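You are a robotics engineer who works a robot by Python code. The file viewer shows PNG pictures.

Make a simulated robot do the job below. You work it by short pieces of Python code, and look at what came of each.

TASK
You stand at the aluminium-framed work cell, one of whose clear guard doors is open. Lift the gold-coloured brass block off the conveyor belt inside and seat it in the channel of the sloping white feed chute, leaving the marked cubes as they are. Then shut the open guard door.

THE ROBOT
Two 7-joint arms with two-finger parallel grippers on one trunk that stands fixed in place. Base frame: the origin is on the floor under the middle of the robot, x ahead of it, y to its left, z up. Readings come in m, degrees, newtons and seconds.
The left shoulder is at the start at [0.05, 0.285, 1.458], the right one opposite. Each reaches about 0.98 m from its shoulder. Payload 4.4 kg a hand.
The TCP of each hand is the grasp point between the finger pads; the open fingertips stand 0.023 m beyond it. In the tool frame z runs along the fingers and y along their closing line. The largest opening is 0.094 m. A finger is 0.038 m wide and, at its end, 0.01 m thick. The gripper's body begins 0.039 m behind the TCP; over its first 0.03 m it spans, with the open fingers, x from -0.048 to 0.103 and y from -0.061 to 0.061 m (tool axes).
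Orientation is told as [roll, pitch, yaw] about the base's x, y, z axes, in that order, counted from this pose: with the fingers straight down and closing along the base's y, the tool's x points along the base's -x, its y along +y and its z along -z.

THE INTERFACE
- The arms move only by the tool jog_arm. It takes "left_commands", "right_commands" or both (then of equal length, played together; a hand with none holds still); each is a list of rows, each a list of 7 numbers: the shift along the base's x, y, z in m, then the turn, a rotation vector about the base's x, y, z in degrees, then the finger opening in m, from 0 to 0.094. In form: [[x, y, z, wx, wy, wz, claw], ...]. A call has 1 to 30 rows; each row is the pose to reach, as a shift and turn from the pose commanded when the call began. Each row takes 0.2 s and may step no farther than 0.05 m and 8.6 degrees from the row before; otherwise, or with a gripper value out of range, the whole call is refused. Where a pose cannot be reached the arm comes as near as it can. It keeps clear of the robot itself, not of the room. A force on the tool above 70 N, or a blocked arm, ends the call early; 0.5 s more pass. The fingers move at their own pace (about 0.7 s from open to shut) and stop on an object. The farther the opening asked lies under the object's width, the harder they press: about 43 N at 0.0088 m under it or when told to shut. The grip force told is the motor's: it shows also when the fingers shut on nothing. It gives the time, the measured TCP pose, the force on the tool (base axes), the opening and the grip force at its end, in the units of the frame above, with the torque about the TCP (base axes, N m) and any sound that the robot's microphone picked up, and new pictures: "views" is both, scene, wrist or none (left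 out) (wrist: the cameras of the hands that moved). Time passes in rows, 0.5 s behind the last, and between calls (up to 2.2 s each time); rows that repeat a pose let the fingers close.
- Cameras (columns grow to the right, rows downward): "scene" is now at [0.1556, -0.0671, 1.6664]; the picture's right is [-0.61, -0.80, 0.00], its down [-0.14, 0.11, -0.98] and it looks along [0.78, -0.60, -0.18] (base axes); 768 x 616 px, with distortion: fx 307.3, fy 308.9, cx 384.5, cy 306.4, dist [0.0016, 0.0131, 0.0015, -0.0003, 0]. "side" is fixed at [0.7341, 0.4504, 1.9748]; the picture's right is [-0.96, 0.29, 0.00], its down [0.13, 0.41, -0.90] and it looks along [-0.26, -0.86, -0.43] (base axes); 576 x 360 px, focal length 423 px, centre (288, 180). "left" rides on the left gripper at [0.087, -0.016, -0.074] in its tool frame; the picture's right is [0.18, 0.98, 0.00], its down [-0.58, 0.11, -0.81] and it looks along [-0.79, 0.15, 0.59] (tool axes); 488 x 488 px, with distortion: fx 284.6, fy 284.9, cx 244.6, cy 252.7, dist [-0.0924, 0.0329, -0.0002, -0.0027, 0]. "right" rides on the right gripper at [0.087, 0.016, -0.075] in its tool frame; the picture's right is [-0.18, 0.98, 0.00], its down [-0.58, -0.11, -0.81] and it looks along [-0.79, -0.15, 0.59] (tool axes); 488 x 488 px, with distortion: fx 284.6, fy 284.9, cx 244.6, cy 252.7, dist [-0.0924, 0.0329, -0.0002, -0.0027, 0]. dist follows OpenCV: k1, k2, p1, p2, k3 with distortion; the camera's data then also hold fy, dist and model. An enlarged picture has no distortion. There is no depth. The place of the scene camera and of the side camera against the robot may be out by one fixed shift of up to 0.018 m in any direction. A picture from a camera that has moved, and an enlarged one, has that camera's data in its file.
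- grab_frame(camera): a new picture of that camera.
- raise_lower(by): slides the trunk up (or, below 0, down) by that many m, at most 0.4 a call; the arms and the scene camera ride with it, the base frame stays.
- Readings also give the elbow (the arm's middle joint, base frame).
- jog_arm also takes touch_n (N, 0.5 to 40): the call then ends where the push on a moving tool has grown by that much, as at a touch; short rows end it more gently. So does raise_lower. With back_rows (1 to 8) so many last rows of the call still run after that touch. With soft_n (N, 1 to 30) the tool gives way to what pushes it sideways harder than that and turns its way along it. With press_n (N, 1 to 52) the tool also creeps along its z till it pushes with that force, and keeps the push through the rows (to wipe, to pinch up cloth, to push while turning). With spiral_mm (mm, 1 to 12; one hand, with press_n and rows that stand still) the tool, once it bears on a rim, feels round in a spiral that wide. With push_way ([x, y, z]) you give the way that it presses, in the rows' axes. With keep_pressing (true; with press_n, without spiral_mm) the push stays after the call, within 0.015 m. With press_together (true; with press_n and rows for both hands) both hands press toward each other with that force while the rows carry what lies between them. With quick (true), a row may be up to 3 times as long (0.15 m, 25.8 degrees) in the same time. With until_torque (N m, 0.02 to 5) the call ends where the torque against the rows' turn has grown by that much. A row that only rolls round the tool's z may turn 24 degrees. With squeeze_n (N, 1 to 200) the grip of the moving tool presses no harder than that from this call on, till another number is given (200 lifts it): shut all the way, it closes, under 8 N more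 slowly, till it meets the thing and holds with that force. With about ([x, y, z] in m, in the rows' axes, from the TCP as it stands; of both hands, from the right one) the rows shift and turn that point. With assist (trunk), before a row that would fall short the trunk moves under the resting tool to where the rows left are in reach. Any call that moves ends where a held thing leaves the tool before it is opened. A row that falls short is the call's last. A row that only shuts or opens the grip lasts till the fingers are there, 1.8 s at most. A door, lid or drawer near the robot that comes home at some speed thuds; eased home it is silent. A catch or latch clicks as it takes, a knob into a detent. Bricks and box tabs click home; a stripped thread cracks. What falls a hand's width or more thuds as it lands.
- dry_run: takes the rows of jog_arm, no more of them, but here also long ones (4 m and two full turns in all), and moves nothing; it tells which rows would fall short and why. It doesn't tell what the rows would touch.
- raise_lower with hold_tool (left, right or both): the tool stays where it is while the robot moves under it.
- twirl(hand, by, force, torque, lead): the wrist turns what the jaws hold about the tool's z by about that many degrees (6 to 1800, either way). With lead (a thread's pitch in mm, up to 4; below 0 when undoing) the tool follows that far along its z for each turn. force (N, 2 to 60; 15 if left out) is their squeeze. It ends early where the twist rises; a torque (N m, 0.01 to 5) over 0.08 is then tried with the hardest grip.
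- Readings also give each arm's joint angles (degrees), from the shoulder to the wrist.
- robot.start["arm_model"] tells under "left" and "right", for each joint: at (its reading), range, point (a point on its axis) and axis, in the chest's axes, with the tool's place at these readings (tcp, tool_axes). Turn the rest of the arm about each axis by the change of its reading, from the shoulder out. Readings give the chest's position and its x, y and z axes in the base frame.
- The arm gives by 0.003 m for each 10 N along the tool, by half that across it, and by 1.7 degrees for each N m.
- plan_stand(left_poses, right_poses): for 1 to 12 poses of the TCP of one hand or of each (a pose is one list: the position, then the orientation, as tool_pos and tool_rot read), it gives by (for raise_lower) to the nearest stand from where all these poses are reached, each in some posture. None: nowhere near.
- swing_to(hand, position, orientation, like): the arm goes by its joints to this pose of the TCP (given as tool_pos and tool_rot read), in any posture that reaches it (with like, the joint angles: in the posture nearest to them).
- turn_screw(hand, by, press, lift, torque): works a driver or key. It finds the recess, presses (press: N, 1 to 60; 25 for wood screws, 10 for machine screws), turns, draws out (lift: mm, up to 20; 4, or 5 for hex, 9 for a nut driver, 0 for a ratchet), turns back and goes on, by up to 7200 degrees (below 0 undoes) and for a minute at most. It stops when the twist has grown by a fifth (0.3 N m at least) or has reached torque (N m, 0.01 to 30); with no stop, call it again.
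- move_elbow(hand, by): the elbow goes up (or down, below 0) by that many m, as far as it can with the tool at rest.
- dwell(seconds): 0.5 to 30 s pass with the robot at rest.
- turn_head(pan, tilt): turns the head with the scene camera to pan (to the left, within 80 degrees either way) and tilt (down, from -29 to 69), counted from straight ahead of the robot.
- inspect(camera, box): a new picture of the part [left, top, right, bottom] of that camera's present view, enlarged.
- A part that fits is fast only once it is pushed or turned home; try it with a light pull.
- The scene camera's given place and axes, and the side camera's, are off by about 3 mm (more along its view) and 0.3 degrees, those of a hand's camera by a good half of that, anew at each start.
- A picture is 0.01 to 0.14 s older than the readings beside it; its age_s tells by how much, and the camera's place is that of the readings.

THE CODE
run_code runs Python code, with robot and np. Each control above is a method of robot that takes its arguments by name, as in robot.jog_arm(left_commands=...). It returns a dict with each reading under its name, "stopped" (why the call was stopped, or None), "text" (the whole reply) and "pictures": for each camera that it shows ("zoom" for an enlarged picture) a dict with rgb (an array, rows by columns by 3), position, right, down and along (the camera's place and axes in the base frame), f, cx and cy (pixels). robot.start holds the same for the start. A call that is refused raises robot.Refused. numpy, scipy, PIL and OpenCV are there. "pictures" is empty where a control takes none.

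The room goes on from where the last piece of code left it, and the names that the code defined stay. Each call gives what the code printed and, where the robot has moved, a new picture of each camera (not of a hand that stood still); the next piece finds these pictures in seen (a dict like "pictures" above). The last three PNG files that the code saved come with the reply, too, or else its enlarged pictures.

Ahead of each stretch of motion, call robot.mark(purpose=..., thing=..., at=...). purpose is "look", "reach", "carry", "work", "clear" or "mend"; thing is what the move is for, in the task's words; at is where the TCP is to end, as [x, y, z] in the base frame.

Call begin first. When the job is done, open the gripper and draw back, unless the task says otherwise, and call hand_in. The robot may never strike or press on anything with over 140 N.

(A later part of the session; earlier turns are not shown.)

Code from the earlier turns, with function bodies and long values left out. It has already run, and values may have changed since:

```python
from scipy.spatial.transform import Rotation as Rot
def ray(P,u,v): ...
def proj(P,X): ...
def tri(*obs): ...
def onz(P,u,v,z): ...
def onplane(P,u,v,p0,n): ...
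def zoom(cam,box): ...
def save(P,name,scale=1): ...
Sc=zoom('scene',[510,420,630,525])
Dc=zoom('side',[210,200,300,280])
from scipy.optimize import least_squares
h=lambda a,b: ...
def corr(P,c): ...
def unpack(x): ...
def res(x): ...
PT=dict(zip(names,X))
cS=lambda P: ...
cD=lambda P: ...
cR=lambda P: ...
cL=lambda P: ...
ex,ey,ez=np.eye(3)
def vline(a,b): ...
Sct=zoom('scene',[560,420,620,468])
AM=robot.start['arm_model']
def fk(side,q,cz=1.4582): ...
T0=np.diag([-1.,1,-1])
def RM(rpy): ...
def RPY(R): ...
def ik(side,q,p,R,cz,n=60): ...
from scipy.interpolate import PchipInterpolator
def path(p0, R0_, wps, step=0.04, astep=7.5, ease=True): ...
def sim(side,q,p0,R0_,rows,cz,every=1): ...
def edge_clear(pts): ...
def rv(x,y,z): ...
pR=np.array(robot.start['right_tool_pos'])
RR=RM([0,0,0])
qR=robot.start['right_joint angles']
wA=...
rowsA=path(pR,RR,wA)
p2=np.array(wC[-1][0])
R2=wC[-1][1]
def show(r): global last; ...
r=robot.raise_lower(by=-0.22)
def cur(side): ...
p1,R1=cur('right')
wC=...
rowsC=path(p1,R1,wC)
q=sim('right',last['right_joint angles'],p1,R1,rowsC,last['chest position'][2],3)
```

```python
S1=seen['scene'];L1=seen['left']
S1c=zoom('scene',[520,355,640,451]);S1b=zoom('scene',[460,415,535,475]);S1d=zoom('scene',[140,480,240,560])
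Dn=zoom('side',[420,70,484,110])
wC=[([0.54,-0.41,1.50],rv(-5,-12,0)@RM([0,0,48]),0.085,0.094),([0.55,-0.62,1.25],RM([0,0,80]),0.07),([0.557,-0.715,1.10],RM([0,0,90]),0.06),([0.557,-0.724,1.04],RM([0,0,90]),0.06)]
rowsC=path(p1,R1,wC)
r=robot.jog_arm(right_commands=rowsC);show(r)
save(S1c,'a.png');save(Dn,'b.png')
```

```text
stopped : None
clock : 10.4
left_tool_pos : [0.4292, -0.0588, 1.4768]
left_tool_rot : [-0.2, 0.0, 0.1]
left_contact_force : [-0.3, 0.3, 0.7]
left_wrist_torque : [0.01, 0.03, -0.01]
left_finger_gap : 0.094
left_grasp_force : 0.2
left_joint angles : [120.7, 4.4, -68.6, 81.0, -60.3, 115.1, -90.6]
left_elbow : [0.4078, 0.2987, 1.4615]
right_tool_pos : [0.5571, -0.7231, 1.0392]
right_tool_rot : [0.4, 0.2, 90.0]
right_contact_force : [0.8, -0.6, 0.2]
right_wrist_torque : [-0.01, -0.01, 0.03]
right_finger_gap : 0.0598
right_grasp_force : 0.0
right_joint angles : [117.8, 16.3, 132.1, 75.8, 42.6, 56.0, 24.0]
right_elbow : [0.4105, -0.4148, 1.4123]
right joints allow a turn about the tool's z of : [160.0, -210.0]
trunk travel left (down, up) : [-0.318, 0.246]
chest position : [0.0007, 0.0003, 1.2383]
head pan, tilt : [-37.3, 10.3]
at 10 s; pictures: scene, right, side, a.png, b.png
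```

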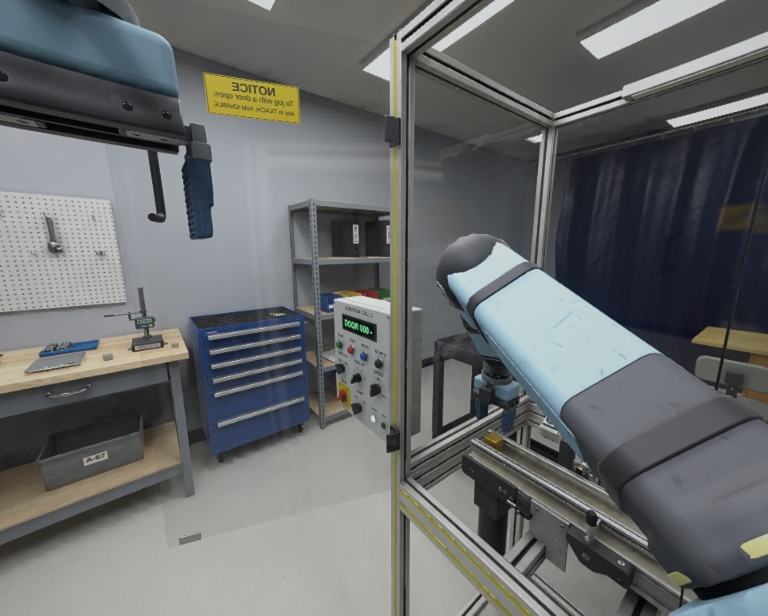

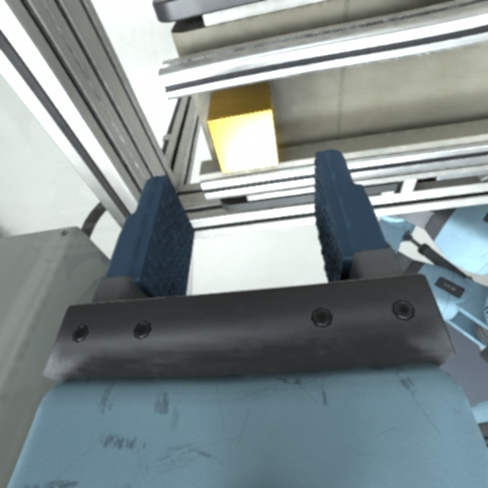

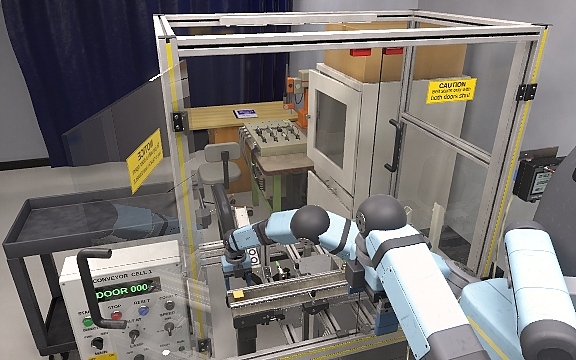

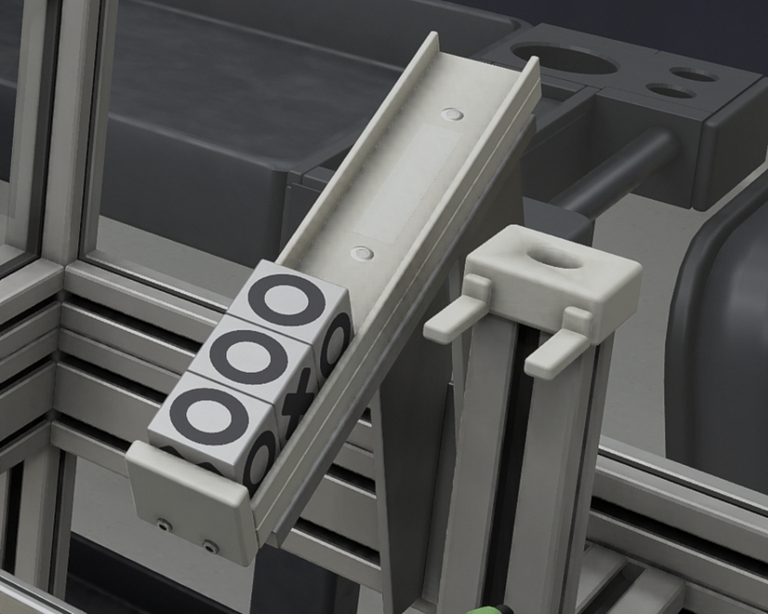

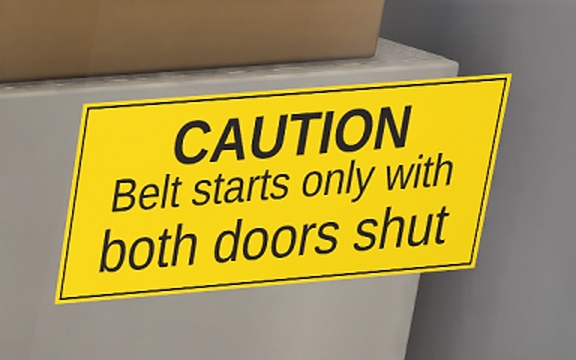

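```python
W1=seen['right'];W1z=zoom('right',[150,40,350,240]);save(W1z,'a.png',2)
print({a:b for a,b in W1.items() if a!='rgb'})
for n in('b1','b2','b3','b4'):print(n,2*proj(W1z,PT[n]))
S2b=zoom('scene',[455,375,555,455]);save(S2b,'b.png')
D2b=zoom('side',[200,255,290,311]);save(D2b,'c.png',2)
```

```text
{'position': array([ 0.5409, -0.8099,  1.1146]), 'right': array([-0.9831,  0.1825,  0.0081]), 'down': array([0.1149, 0.5837, 0.8037]), 'along': array([ 0.142 ,  0.7912, -0.5949]), 'f': 284.6, 'cx': 244.6, 'cy': 252.7, 'fy': 284.9, 'dist': array([-0.0924,  0.0329, -0.0002, -0.0027,  0.    ]), 'model': 'radial', 'age_s': 0.031}
b1 [270.5679 415.9469]
b2 [341.3094 662.6836]
b3 [598.5323 631.4793]
b4 [572.1398 360.3685]
at 10 s; pictures: a.png, b.png, c.png
```

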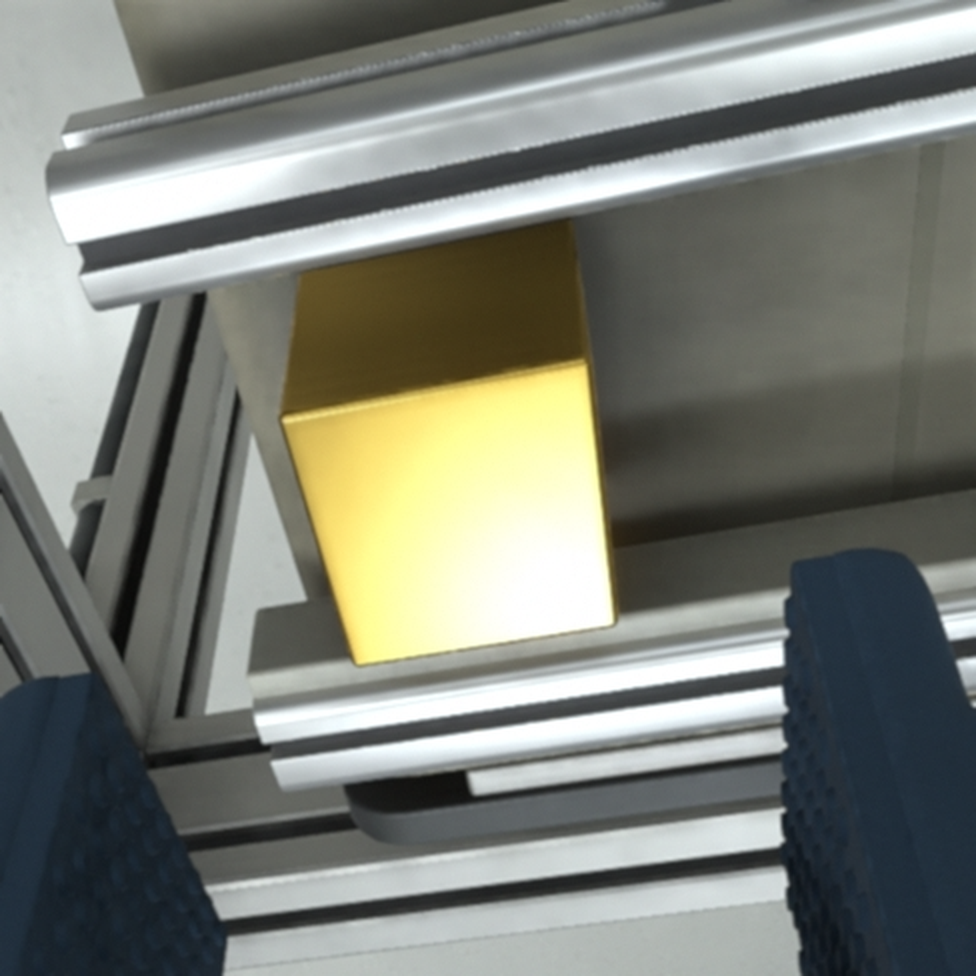

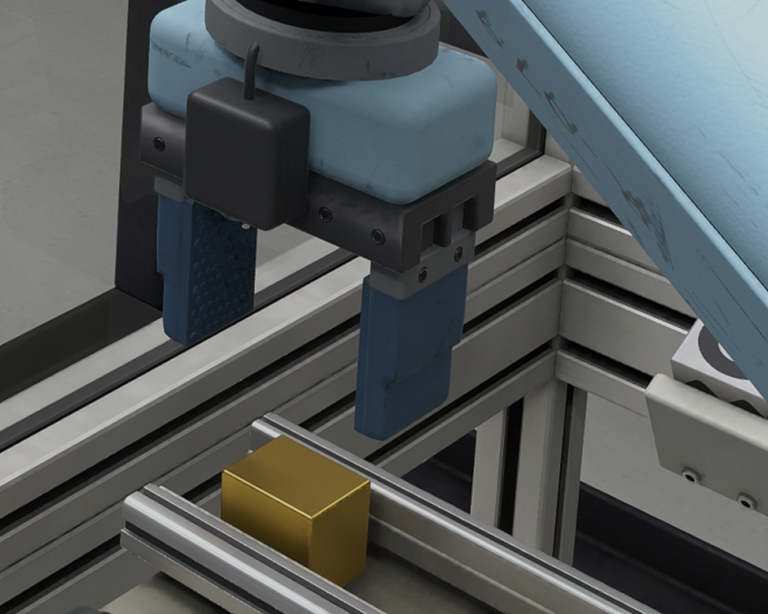

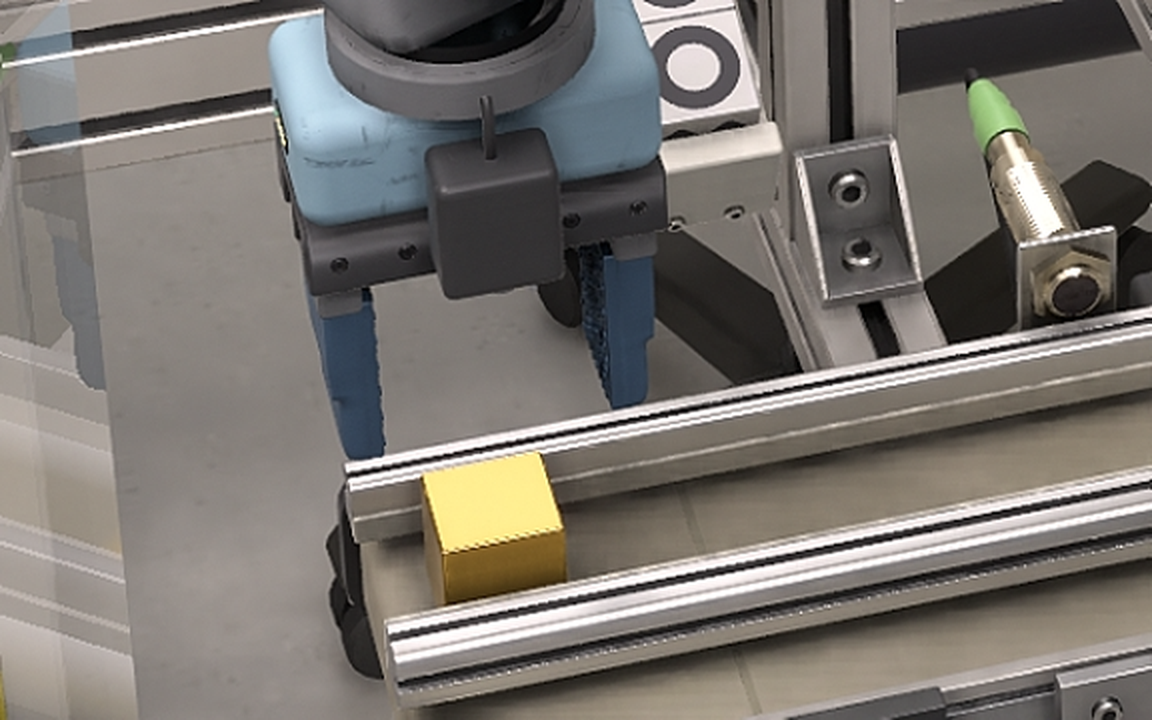

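```python
B=np.array([onz(W1z,*h(*p),0.9766) for p in[(283,420),(356,665),(615,624),(586,362)]]);print(B,B.mean(0))
print([np.linalg.norm(B[i]-B[i-1]) for i in range(4)],[np.degrees(np.arctan2(*(B[i]-B[i-1])[[1,0]])) for i in range(4)])
for p in[(105,308),(970,132),(255,705),(780,632)]:print('rail',onz(W1z,*h(*p),0.968))
# chute wall height from the +x wall's inner face
a=onplane(cS(Sct),260,98,[0.4905,0,0],ex);b=onplane(cS(Sct),267,131,[0.4905,0,0],ex);print(a,b,np.linalg.norm(a-b))
a=onplane(cS(Sct),451,177,[0.4495,0,0],ex);b=onplane(cS(Sct),456,211,[0.4495,0,0],ex);print(a,b,np.linalg.norm(a-b))
for n,p in[('tipL',(434,33)),('tipR',(534,58)),('s1',(452,114)),('s2',(361,253)),('O3',(286,299)),('O2',(248,357)),('O1',(209,416))]:print(n,proj(cS(S1c),PT[n]),p)
for p in[(467,252),(513,224),(642,263),(598,297)]:print('post',onz(cS(S1c),*p,1.0756))
print('pin',tri((cS(S1c),433,328),(cS(Sc),437,381),(cD(Dc),*h(653,360))))
for sl in(25,26):
    nrm=np.array([0,np.sin(np.radians(sl)),np.cos(np.radians(sl))])
    print(sl,{n:round(float(PT[n]@nrm),4) for n in('tipL','tipR','s1','s2','O1','O2','O3')})
# finger symmetry check in hand camera
p,R=cur('right')
for q_ in[(95,676),(793,565)]:print('finger',R.T@(onplane(W1z,*h(*q_),p+R@[0.019,0,0],R[:,0])-p))
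```

```text
[[ 0.572  -0.7399  0.9766]
 [ 0.5721 -0.707   0.9766]
 [ 0.5389 -0.7069  0.9766]
 [ 0.5391 -0.74    0.9766]] [ 0.5555 -0.7234  0.9766]
[np.float64(0.03290438090324386), np.float64(0.032866536958084724), np.float64(0.03316350561568327), np.float64(0.033009076739438446)] [np.float64(0.17696481534173666), np.float64(89.80843613426913), np.float64(179.9295858082473), np.float64(-89.74072858867176)]
rail [ 0.5891 -0.751   0.968 ]
rail [ 0.4997 -0.7509  0.968 ]
rail [ 0.5896 -0.6966  0.968 ]
rail [ 0.5173 -0.6951  0.968 ]
[ 0.4905 -1.0905  1.1185] [ 0.4905 -1.0977  1.1069] 0.01362102106019557
[ 0.4495 -1.0902  1.1183] [ 0.4495 -1.0967  1.1068] 0.013182465073359425
tipL [431.9145  33.9134] (434, 33)
tipR [533.4906  59.4247] (534, 58)
s1 [450.8185 114.3592] (452, 114)
s2 [361.2591 252.9193] (361, 253)
O3 [285.0952 299.9657] (286, 299)
O2 [246.5502 357.4179] (248, 357)
O1 [207.1928 416.1147] (209, 416)
post [ 0.4251 -0.9524  1.0756]
post [ 0.4233 -0.9958  1.0756]
post [ 0.3788 -0.9962  1.0756]
post [ 0.3796 -0.9495  1.0756]
pin (array([ 0.4189, -0.9065,  1.0602]), [0.0004, 0.0004, 0.0001])
25 {'tipL': 0.5506, 'tipR': 0.5507, 's1': 0.5397, 's2': 0.5381, 'O1': 0.5692, 'O2': 0.5694, 'O3': 0.5696}
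26 {'tipL': 0.525, 'tipR': 0.5251, 's1': 0.5148, 's2': 0.5148, 'O1': 0.5483, 'O2': 0.5478, 'O3': 0.5474}
finger [ 0.019  -0.0285  0.0196]
finger [0.019  0.0323 0.0197]
at 10 s; pictures: none, as the robot has not moved
```

```python
cmdR=[np.array([0.557,-0.724,1.04]),RM([0,0,90])]
d=np.array([0.5573,-0.724,0.9838])-cmdR[0]
rows=[[*(d*t),0,0,0,g] for t,g in[(.25,.056),(.55,.052),(.8,.048),(.95,.048),(1,.048),(1,.048),(1,0.0)]]
r=robot.jog_arm(right_commands=rows);show(r);cmdR[0]=cmdR[0]+d
W2z=zoom('right',[140,100,360,320]);save(W2z,'a.png',2)
S3b=zoom('scene',[465,405,535,461]);save(S3b,'b.png')
```

```text
stopped : None
clock : 12.8
left_tool_pos : [0.4295, -0.0586, 1.4768]
left_tool_rot : [-0.2, 0.0, 0.1]
left_contact_force : [-0.4, -0.6, -0.5]
left_mean force : [0.08, -0.05, -0.1]
left_wrist_torque : [-0.03, 0.0, -0.02]
left_finger_gap : 0.094
left_grasp_force : 0.1
left_joint angles : [120.7, 4.4, -68.6, 81.0, -60.3, 115.1, -90.6]
left_elbow : [0.4065, 0.2979, 1.4599]
right_tool_pos : [0.5577, -0.7245, 0.9838]
right_tool_rot : [0.2, 0.2, 90.1]
right_contact_force : [0.9, -0.5, -0.5]
right_mean force : [0.11, -0.22, 0.31]
right_wrist_torque : [-0.04, -0.03, 0.02]
right_finger_gap : 0.0337
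right_grasp_force : 43.3
right_joint angles : [110.4, 15.9, 131.5, 74.4, 51.1, 54.7, 20.3]
right_elbow : [0.4286, -0.4167, 1.3639]
right joints allow a turn about the tool's z of : [160.0, -200.0]
trunk travel left (down, up) : [-0.318, 0.246]
chest position : [-0.0002, 0.0007, 1.2387]
head pan, tilt : [-37.2, 10.3]
at 13 s; pictures: scene, right, side, a.png, b.png
```

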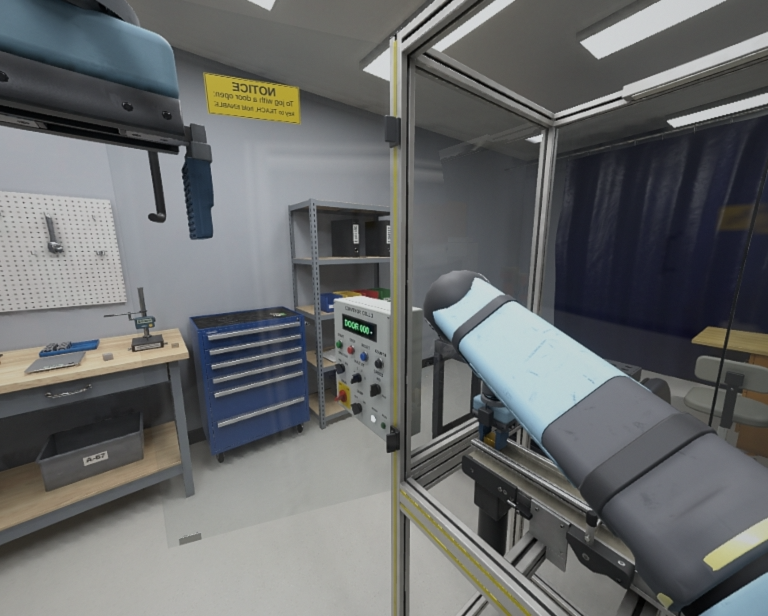

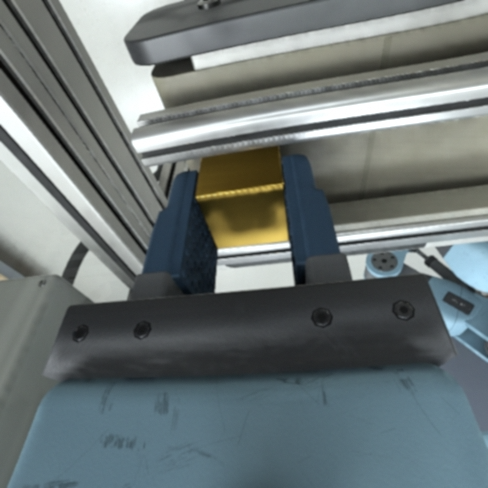

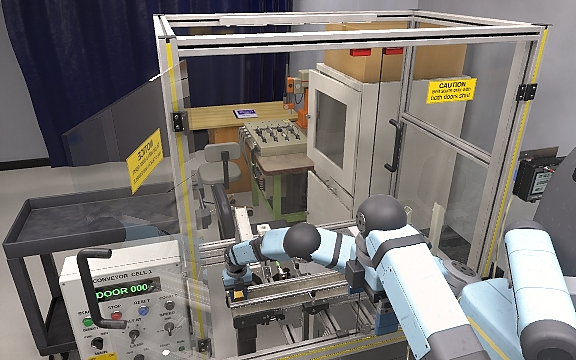

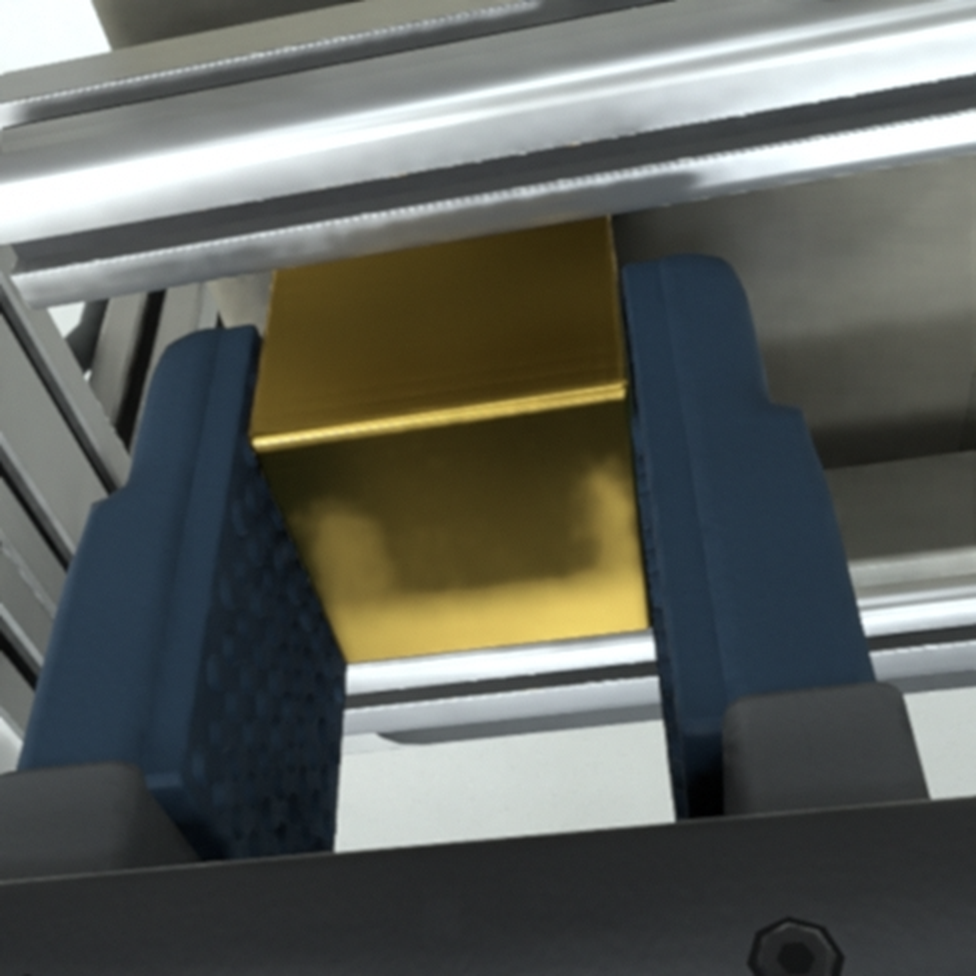

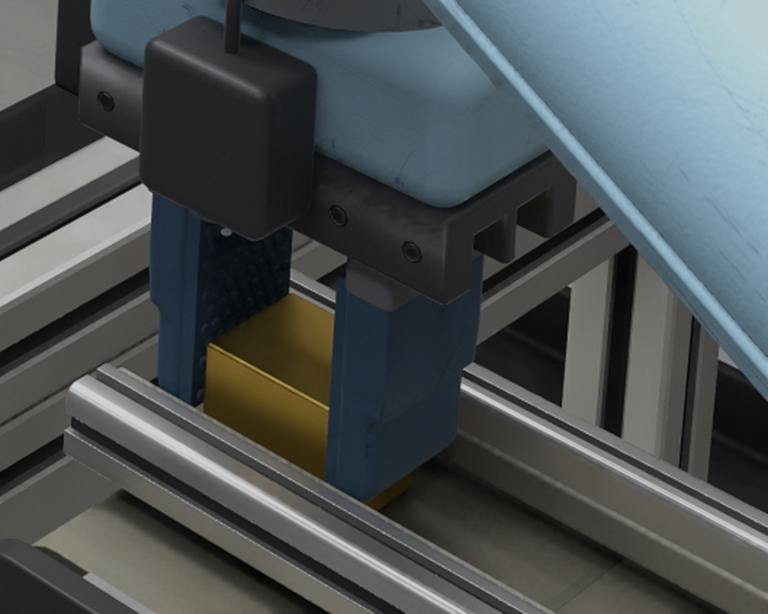

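```python
sl=np.radians(25);nrm=np.array([0,np.sin(sl),np.cos(sl)]);up=np.array([0,-np.cos(sl),np.sin(sl)])
Rch_=rv(-25,0,0)@RM([0,0,90]);print(Rch_[:,2])
seat=PT['O3']+up*0.0385+nrm*0.007;seat[0]=0.4718
pre=seat+nrm*0.036+up*0.005
w=[([0.5573,-0.724,1.025],cmdR[1],0),([0.548,-0.745,1.075],rv(-5,0,0)@cmdR[1],0),([0.495,-0.85,1.125],rv(-19,0,0)@cmdR[1],0),(pre+nrm*0.016,Rch_,0),(pre,Rch_,0)]
rows=path(*cmdR,w,step=0.03)
q=sim('right',last['right_joint angles'],*cmdR,rows,1.2383,3)
ok=edge_clear(fk('right',q,1.2383)[2])>0.095
if ok:
    robot.mark(purpose='carry',thing='brass block',at=seat.tolist())
    r=robot.jog_arm(right_commands=rows);show(r);cmdR=[pre.copy(),Rch_]
    W3z=zoom('right',[110,0,370,260]);save(W3z,'a.png',2)
```

```text
[ 0.     -0.4226 -0.9063]
0 [ 0.557 -0.724  0.994] [111.  16. 131.  75.  51.  55.  20.] e0.000 elb [ 0.43 -0.41  1.37] wr [ 0.56 -0.72  1.16] edge 0.178
3 [ 0.55  -0.74   1.068] [117.  13. 125.  76.  48.  58.  20.] e0.000 elb [ 0.42 -0.4   1.41] wr [ 0.55 -0.73  1.23] edge 0.184
6 [ 0.518 -0.801  1.114] [119.  15. 119.  76.  46.  53.  18.] e0.000 elb [ 0.41 -0.41  1.42] wr [ 0.52 -0.76  1.27] edge 0.175
9 [ 0.482 -0.882  1.125] [118.  21. 115.  71.  46.  47.  14.] e0.000 elb [ 0.39 -0.45  1.41] wr [ 0.48 -0.82  1.27] edge 0.150
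12 [ 0.472 -0.926  1.108] [115.  27. 116.  65.  46.  45.  14.] e0.000 elb [ 0.39 -0.49  1.38] wr [ 0.47 -0.86  1.25] edge 0.129
stopped : None
clock : 16.0
left_tool_pos : [0.4292, -0.0587, 1.4767]
left_tool_rot : [-0.2, 0.0, 0.1]
left_contact_force : [0.1, 0.6, -0.5]
left_wrist_torque : [0.01, 0.0, 0.0]
left_finger_gap : 0.094
left_grasp_force : 0.0
left_joint angles : [120.8, 4.4, -68.5, 81.0, -60.2, 115.2, -90.6]
left_elbow : [0.4089, 0.2992, 1.4599]
right_tool_pos : [0.4708, -0.9268, 1.1073]
right_tool_rot : [0.2, 24.9, 90.0]
right_contact_force : [0.2, 0.7, -3.6]
right_wrist_torque : [0.04, 0.01, -0.01]
right_finger_gap : 0.0337
right_grasp_force : 42.7
right_joint angles : [114.2, 26.3, 114.9, 65.5, 47.0, 45.2, 13.5]
right_elbow : [0.3892, -0.4848, 1.3814]
right joints allow a turn about the tool's z of : [160.0, -230.0]
trunk travel left (down, up) : [-0.318, 0.246]
chest position : [-0.0002, -0.0, 1.2374]
head pan, tilt : [-37.2, 10.3]
at 16 s; pictures: scene, right, side, a.png
```

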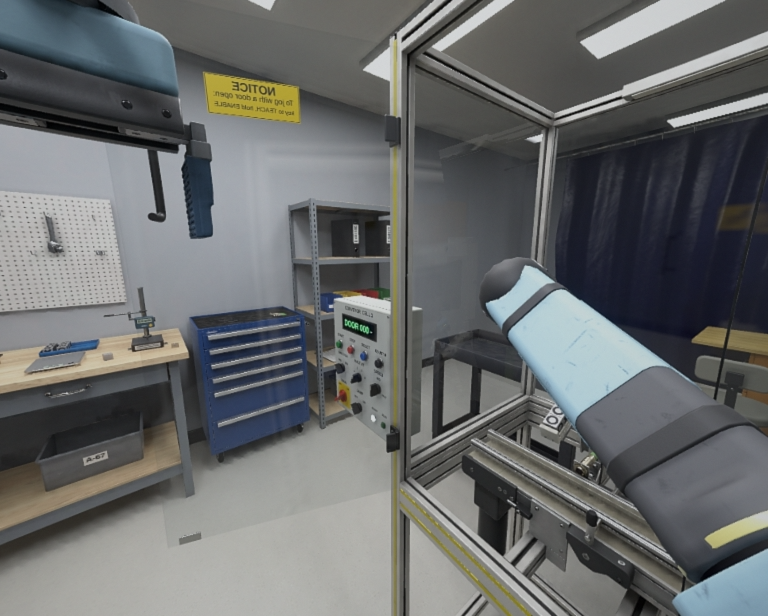

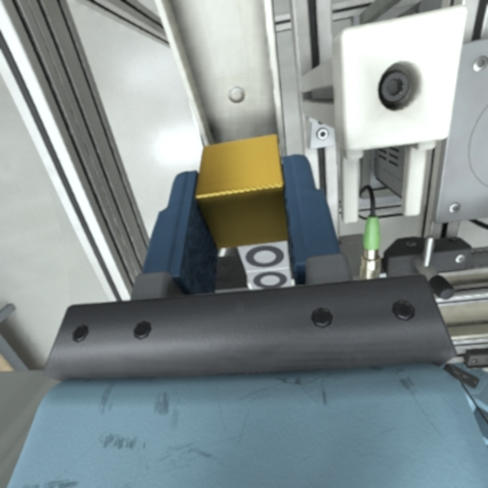

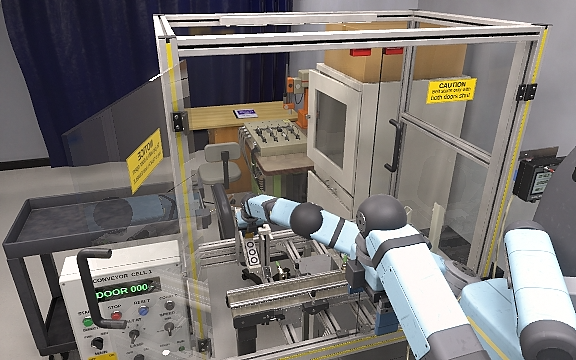

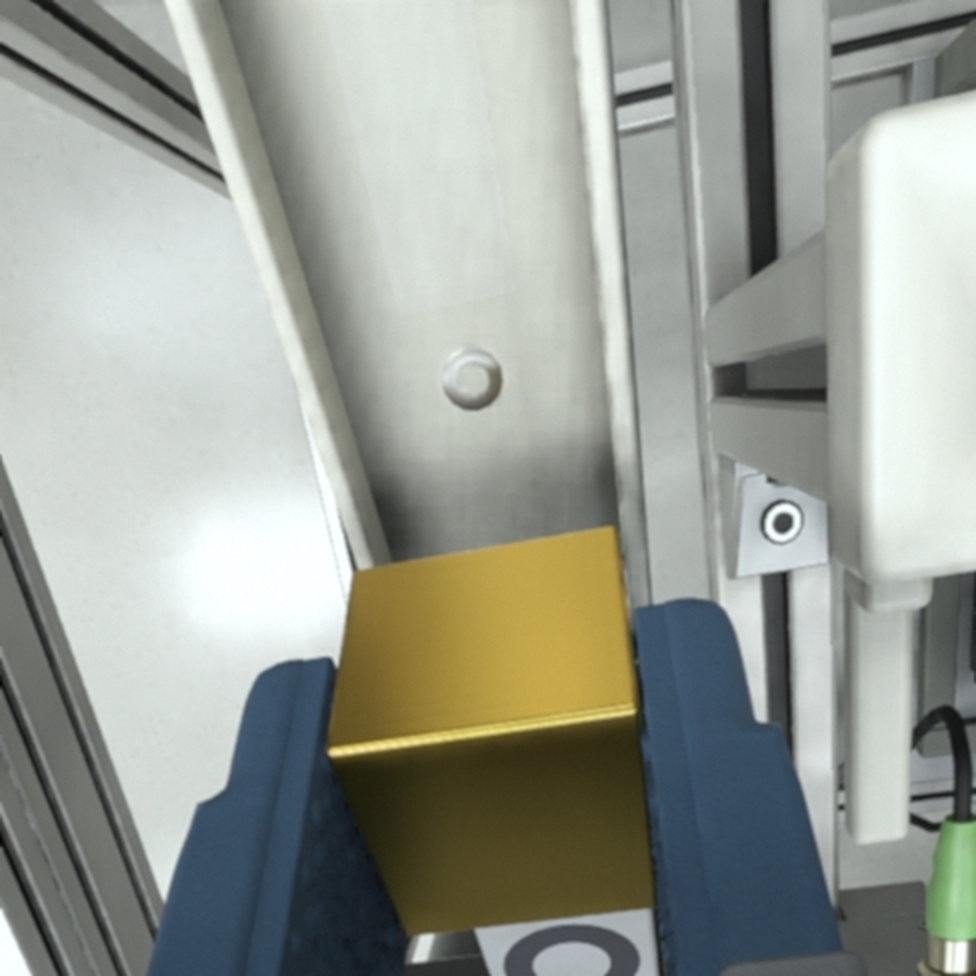

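```python
W3=seen['right'];p,R=cur('right')
tl=lambda X:R.T@(X-p)
# block pose in tool frame from its six visible corners (34 mm cube)
pix=[(329,752),(636,709),(409,935),(652,908),(355,572),(612,527)]
loc=np.array([[1,-1,-1],[1,1,-1],[-1,-1,-1],[-1,1,-1],[1,-1,1],[1,1,1]])*0.0168
f=lambda x:(proj(W3z,p+(R@(x[:3]+Rot.from_rotvec(x[3:]).apply(loc)).T).T)*2-pix).ravel()
s=least_squares(f,[0,0,0.024,0,0,0]);print('block in tool',s.x[:3],np.degrees(s.x[3:]),np.round(s.fun,1))
for q_ in[(166,0),(194,0),(571,0),(605,0),(355,560),(375,560),(622,520),(643,520)]:print('wall',tl(onplane(W3z,*h(*q_),nrm*0.5506,nrm)))
print('s2',2*proj(W3z,PT['s2']),tl(onplane(W3z,*h(472,379),PT['s2'],nrm)),tl(PT['s2']))
W3y=zoom('right',[220,225,310,315]);save(W3y,'a.png',2)
for n in('O1','O2','O3'):print(n,2*proj(W3y,PT[n]),tl(PT[n]))
D3=zoom('side',[220,210,300,260]);save(D3,'b.png',2)
```

```text
block in tool [-0.001   0.0006  0.0245] [0.285  0.3793 0.2069] [-0.7  0.7 -0.1 -0.1 -2.5 -1.1  2.5 -2.3 -1.   0.7  1.8  1.9]
wall [ 0.0688 -0.0213  0.0611]
wall [ 0.0683 -0.0185  0.0611]
wall [0.0613 0.0186 0.0612]
wall [0.0607 0.022  0.0612]
wall [ 0.0058 -0.0212  0.0612]
wall [ 0.0052 -0.0182  0.0612]
wall [0.0048 0.0188 0.0613]
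wall [0.0042 0.0217 0.0613]
s2 [466.8415 386.459 ] [0.0224 0.     0.0738] [ 0.0216 -0.0009  0.0737]
O1 [522.0898 608.0203] [-0.1123 -0.0013  0.0428]
O2 [460.7829 351.1256] [-0.0782 -0.0014  0.0427]
O3 [379.9886   9.8687] [-0.0435 -0.0014  0.0424]
at 16 s; pictures: a.png, b.png
```

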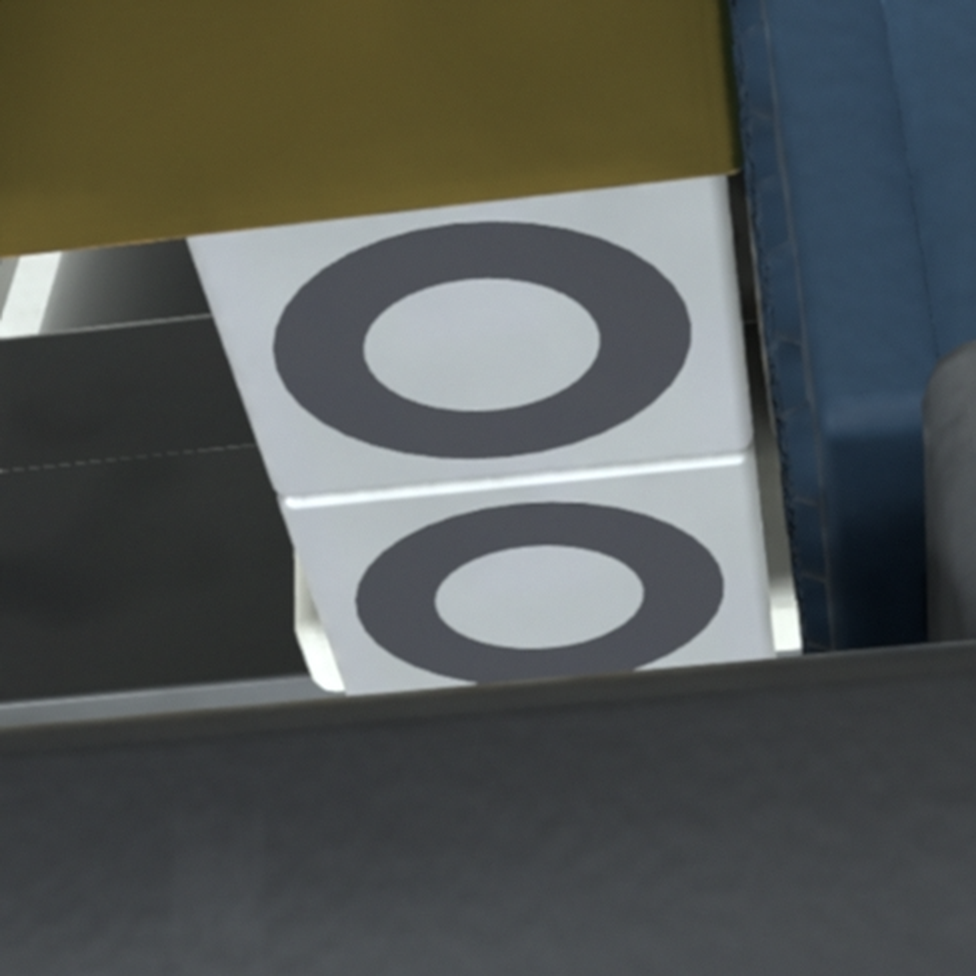

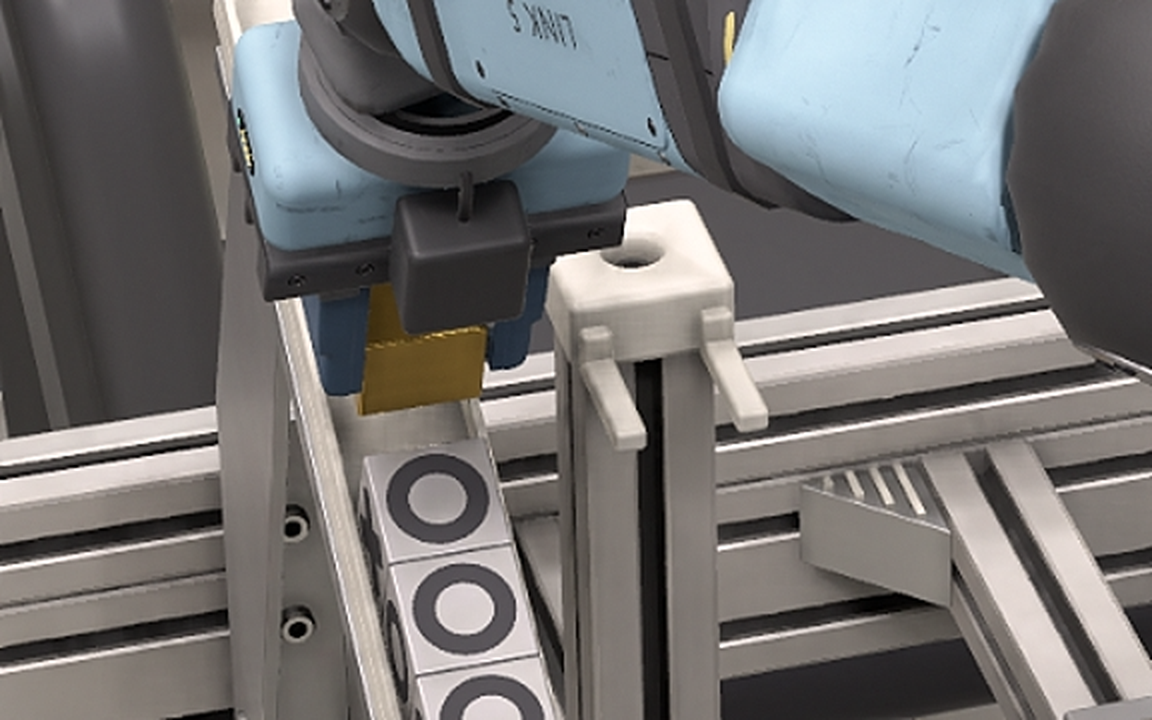

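```python
rows=[]
for dn,t in[(.005,.25),(.010,.5),(.015,.75),(.020,1),(.025,1),(.029,1),(.032,1),(.034,1),(.035,1),(.036,1),(.037,1),(.038,1)]:
    rows.append([*(-nrm*dn-up*0.004*t+ex*0.0003*t),0,0,0,0])
r=robot.jog_arm(right_commands=rows,touch_n=4);show(r)
print('down',(p-cur('right')[0])@nrm)
W4z=zoom('right',[110,50,370,310]);save(W4z,'a.png',2)
D4=zoom('side',[220,220,300,270]);save(D4,'b.png',2)
```

```text
stopped : stopped in row 12 (right hand): the force on the tool changed by as much as was asked; the commanded pose now lies on the row's line, as far along as the tool got
clock : 19.3
left_tool_pos : [0.4292, -0.0587, 1.4766]
left_tool_rot : [-0.2, 0.0, 0.1]
left_contact_force : [-0.3, 0.3, 0.7]
left_wrist_torque : [0.0, -0.05, -0.01]
left_finger_gap : 0.094
left_grasp_force : 0.0
left_joint angles : [120.7, 4.4, -68.6, 81.2, -60.3, 115.1, -90.5]
left_elbow : [0.405, 0.2972, 1.4593]
right_tool_pos : [0.4729, -0.9371, 1.0726]
right_tool_rot : [0.2, 24.9, 90.0]
right_contact_force : [-0.1, 0.9, -2.0]
right_wrist_torque : [0.03, 0.01, -0.03]
right_finger_gap : 0.0337
right_grasp_force : 42.9
right_joint angles : [111.1, 28.9, 117.6, 62.7, 46.9, 43.5, 14.4]
right_elbow : [0.3862, -0.5034, 1.3609]
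right joints allow a turn about the tool's z of : [160.0, -220.0]
trunk travel left (down, up) : [-0.318, 0.245]
chest position : [0.0007, -0.0008, 1.2392]
head pan, tilt : [-37.2, 10.3]
stopped in row 12 (right hand) : the force on the tool changed by as much as was asked; the commanded pose now lies on the row's line, as far along as the tool got
down 0.035801848306100954
at 19 s; pictures: scene, right, side, a.png, b.png
```

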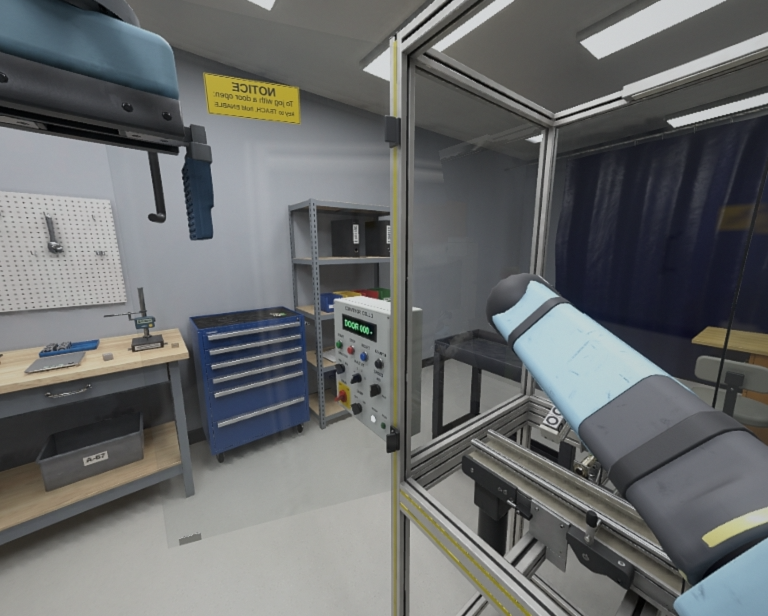

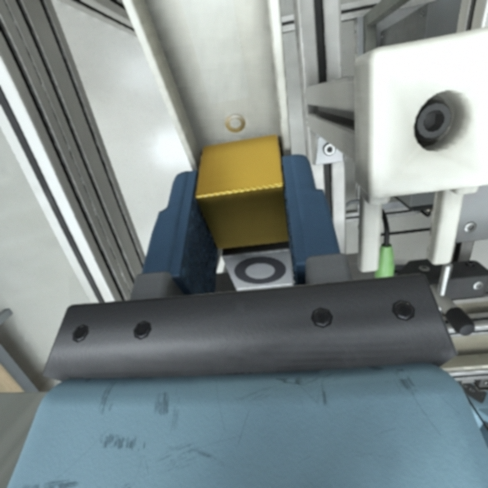

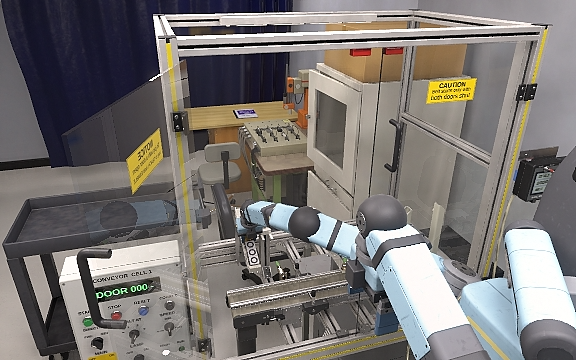

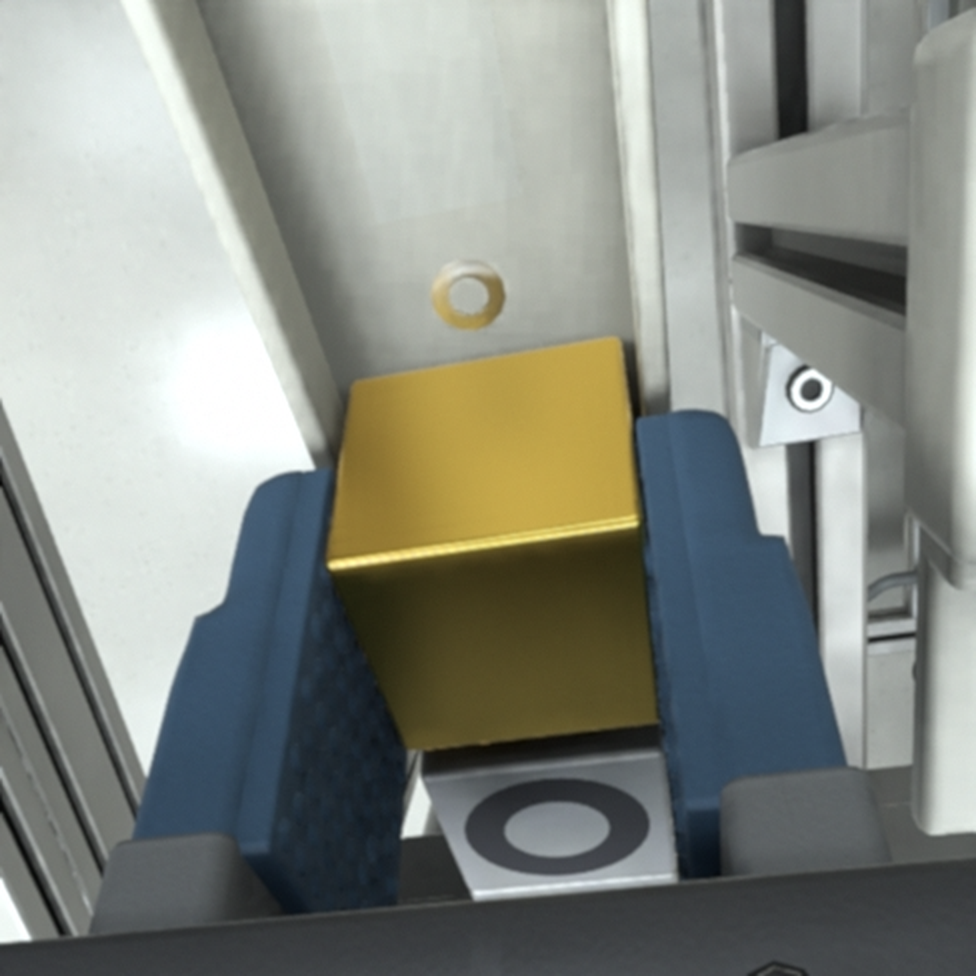

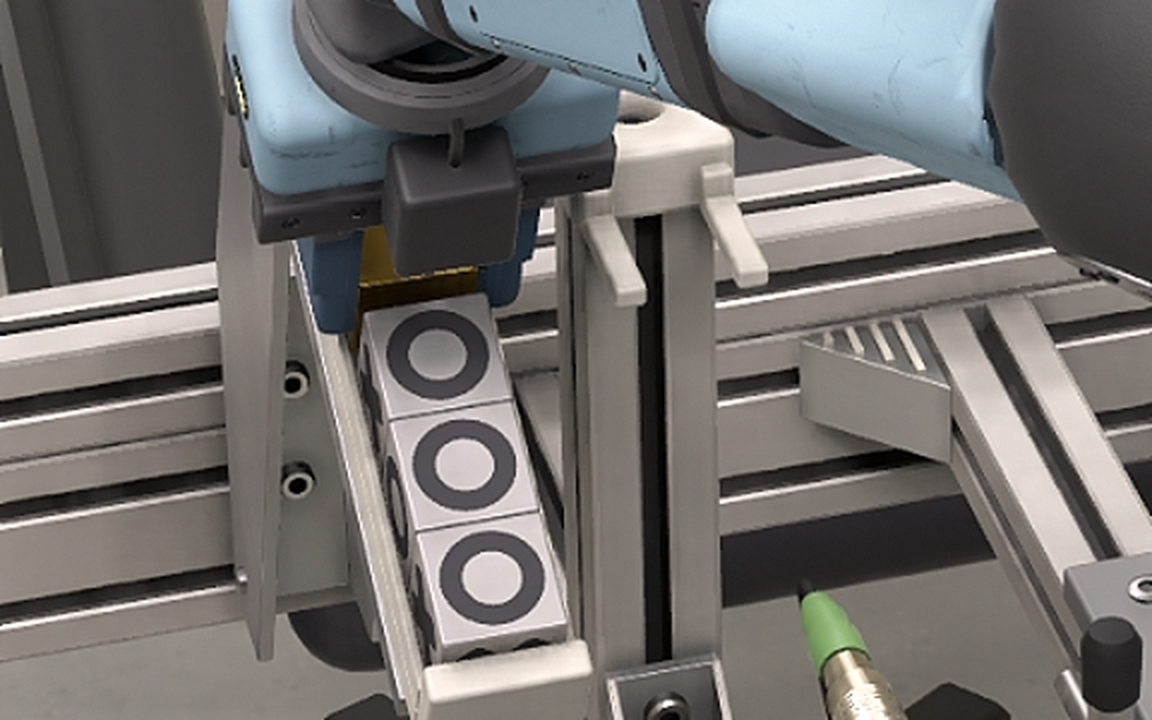

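```python
p,R=cur('right');d0=-up*0.003
robot.mark(purpose='clear',thing='brass block',at=(p+d0+nrm*0.06).tolist())
rows=[[*(d0*.6),0,0,0,0],[*d0,0,0,0,0],[*d0,0,0,0,0.046]]+[[*(d0+nrm*k),0,0,0,0.046] for k in(.008,.025,.045,.06)]
r=robot.jog_arm(right_commands=rows);show(r)
W5z=zoom('right',[110,0,370,260]);save(W5z,'a.png',2)
D5=zoom('side',[220,220,300,270]);save(D5,'b.png',2)
```

```text
stopped : None
clock : 21.3
left_tool_pos : [0.4289, -0.0584, 1.4767]
left_tool_rot : [-0.2, 0.0, 0.1]
left_contact_force : [0.5, -0.3, 0.0]
left_wrist_torque : [0.01, 0.02, 0.02]
left_finger_gap : 0.094
left_grasp_force : 0.0
left_joint angles : [120.7, 4.4, -68.6, 81.2, -60.3, 115.1, -90.5]
left_elbow : [0.405, 0.2972, 1.4593]
right_tool_pos : [0.4714, -0.91, 1.1259]
right_tool_rot : [0.1, 25.1, 89.9]
right_contact_force : [0.3, 0.0, -0.4]
right_wrist_torque : [-0.01, -0.04, 0.03]
right_finger_gap : 0.0458
right_grasp_force : 0.2
right_joint angles : [116.5, 23.6, 114.2, 68.9, 46.3, 45.2, 13.3]
right_elbow : [0.3906, -0.4707, 1.3988]
right joints allow a turn about the tool's z of : [170.0, -230.0]
trunk travel left (down, up) : [-0.318, 0.245]
chest position : [0.0005, -0.0005, 1.2392]
head pan, tilt : [-37.2, 10.3]
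at 21 s; pictures: scene, right, side, a.png, b.png
```

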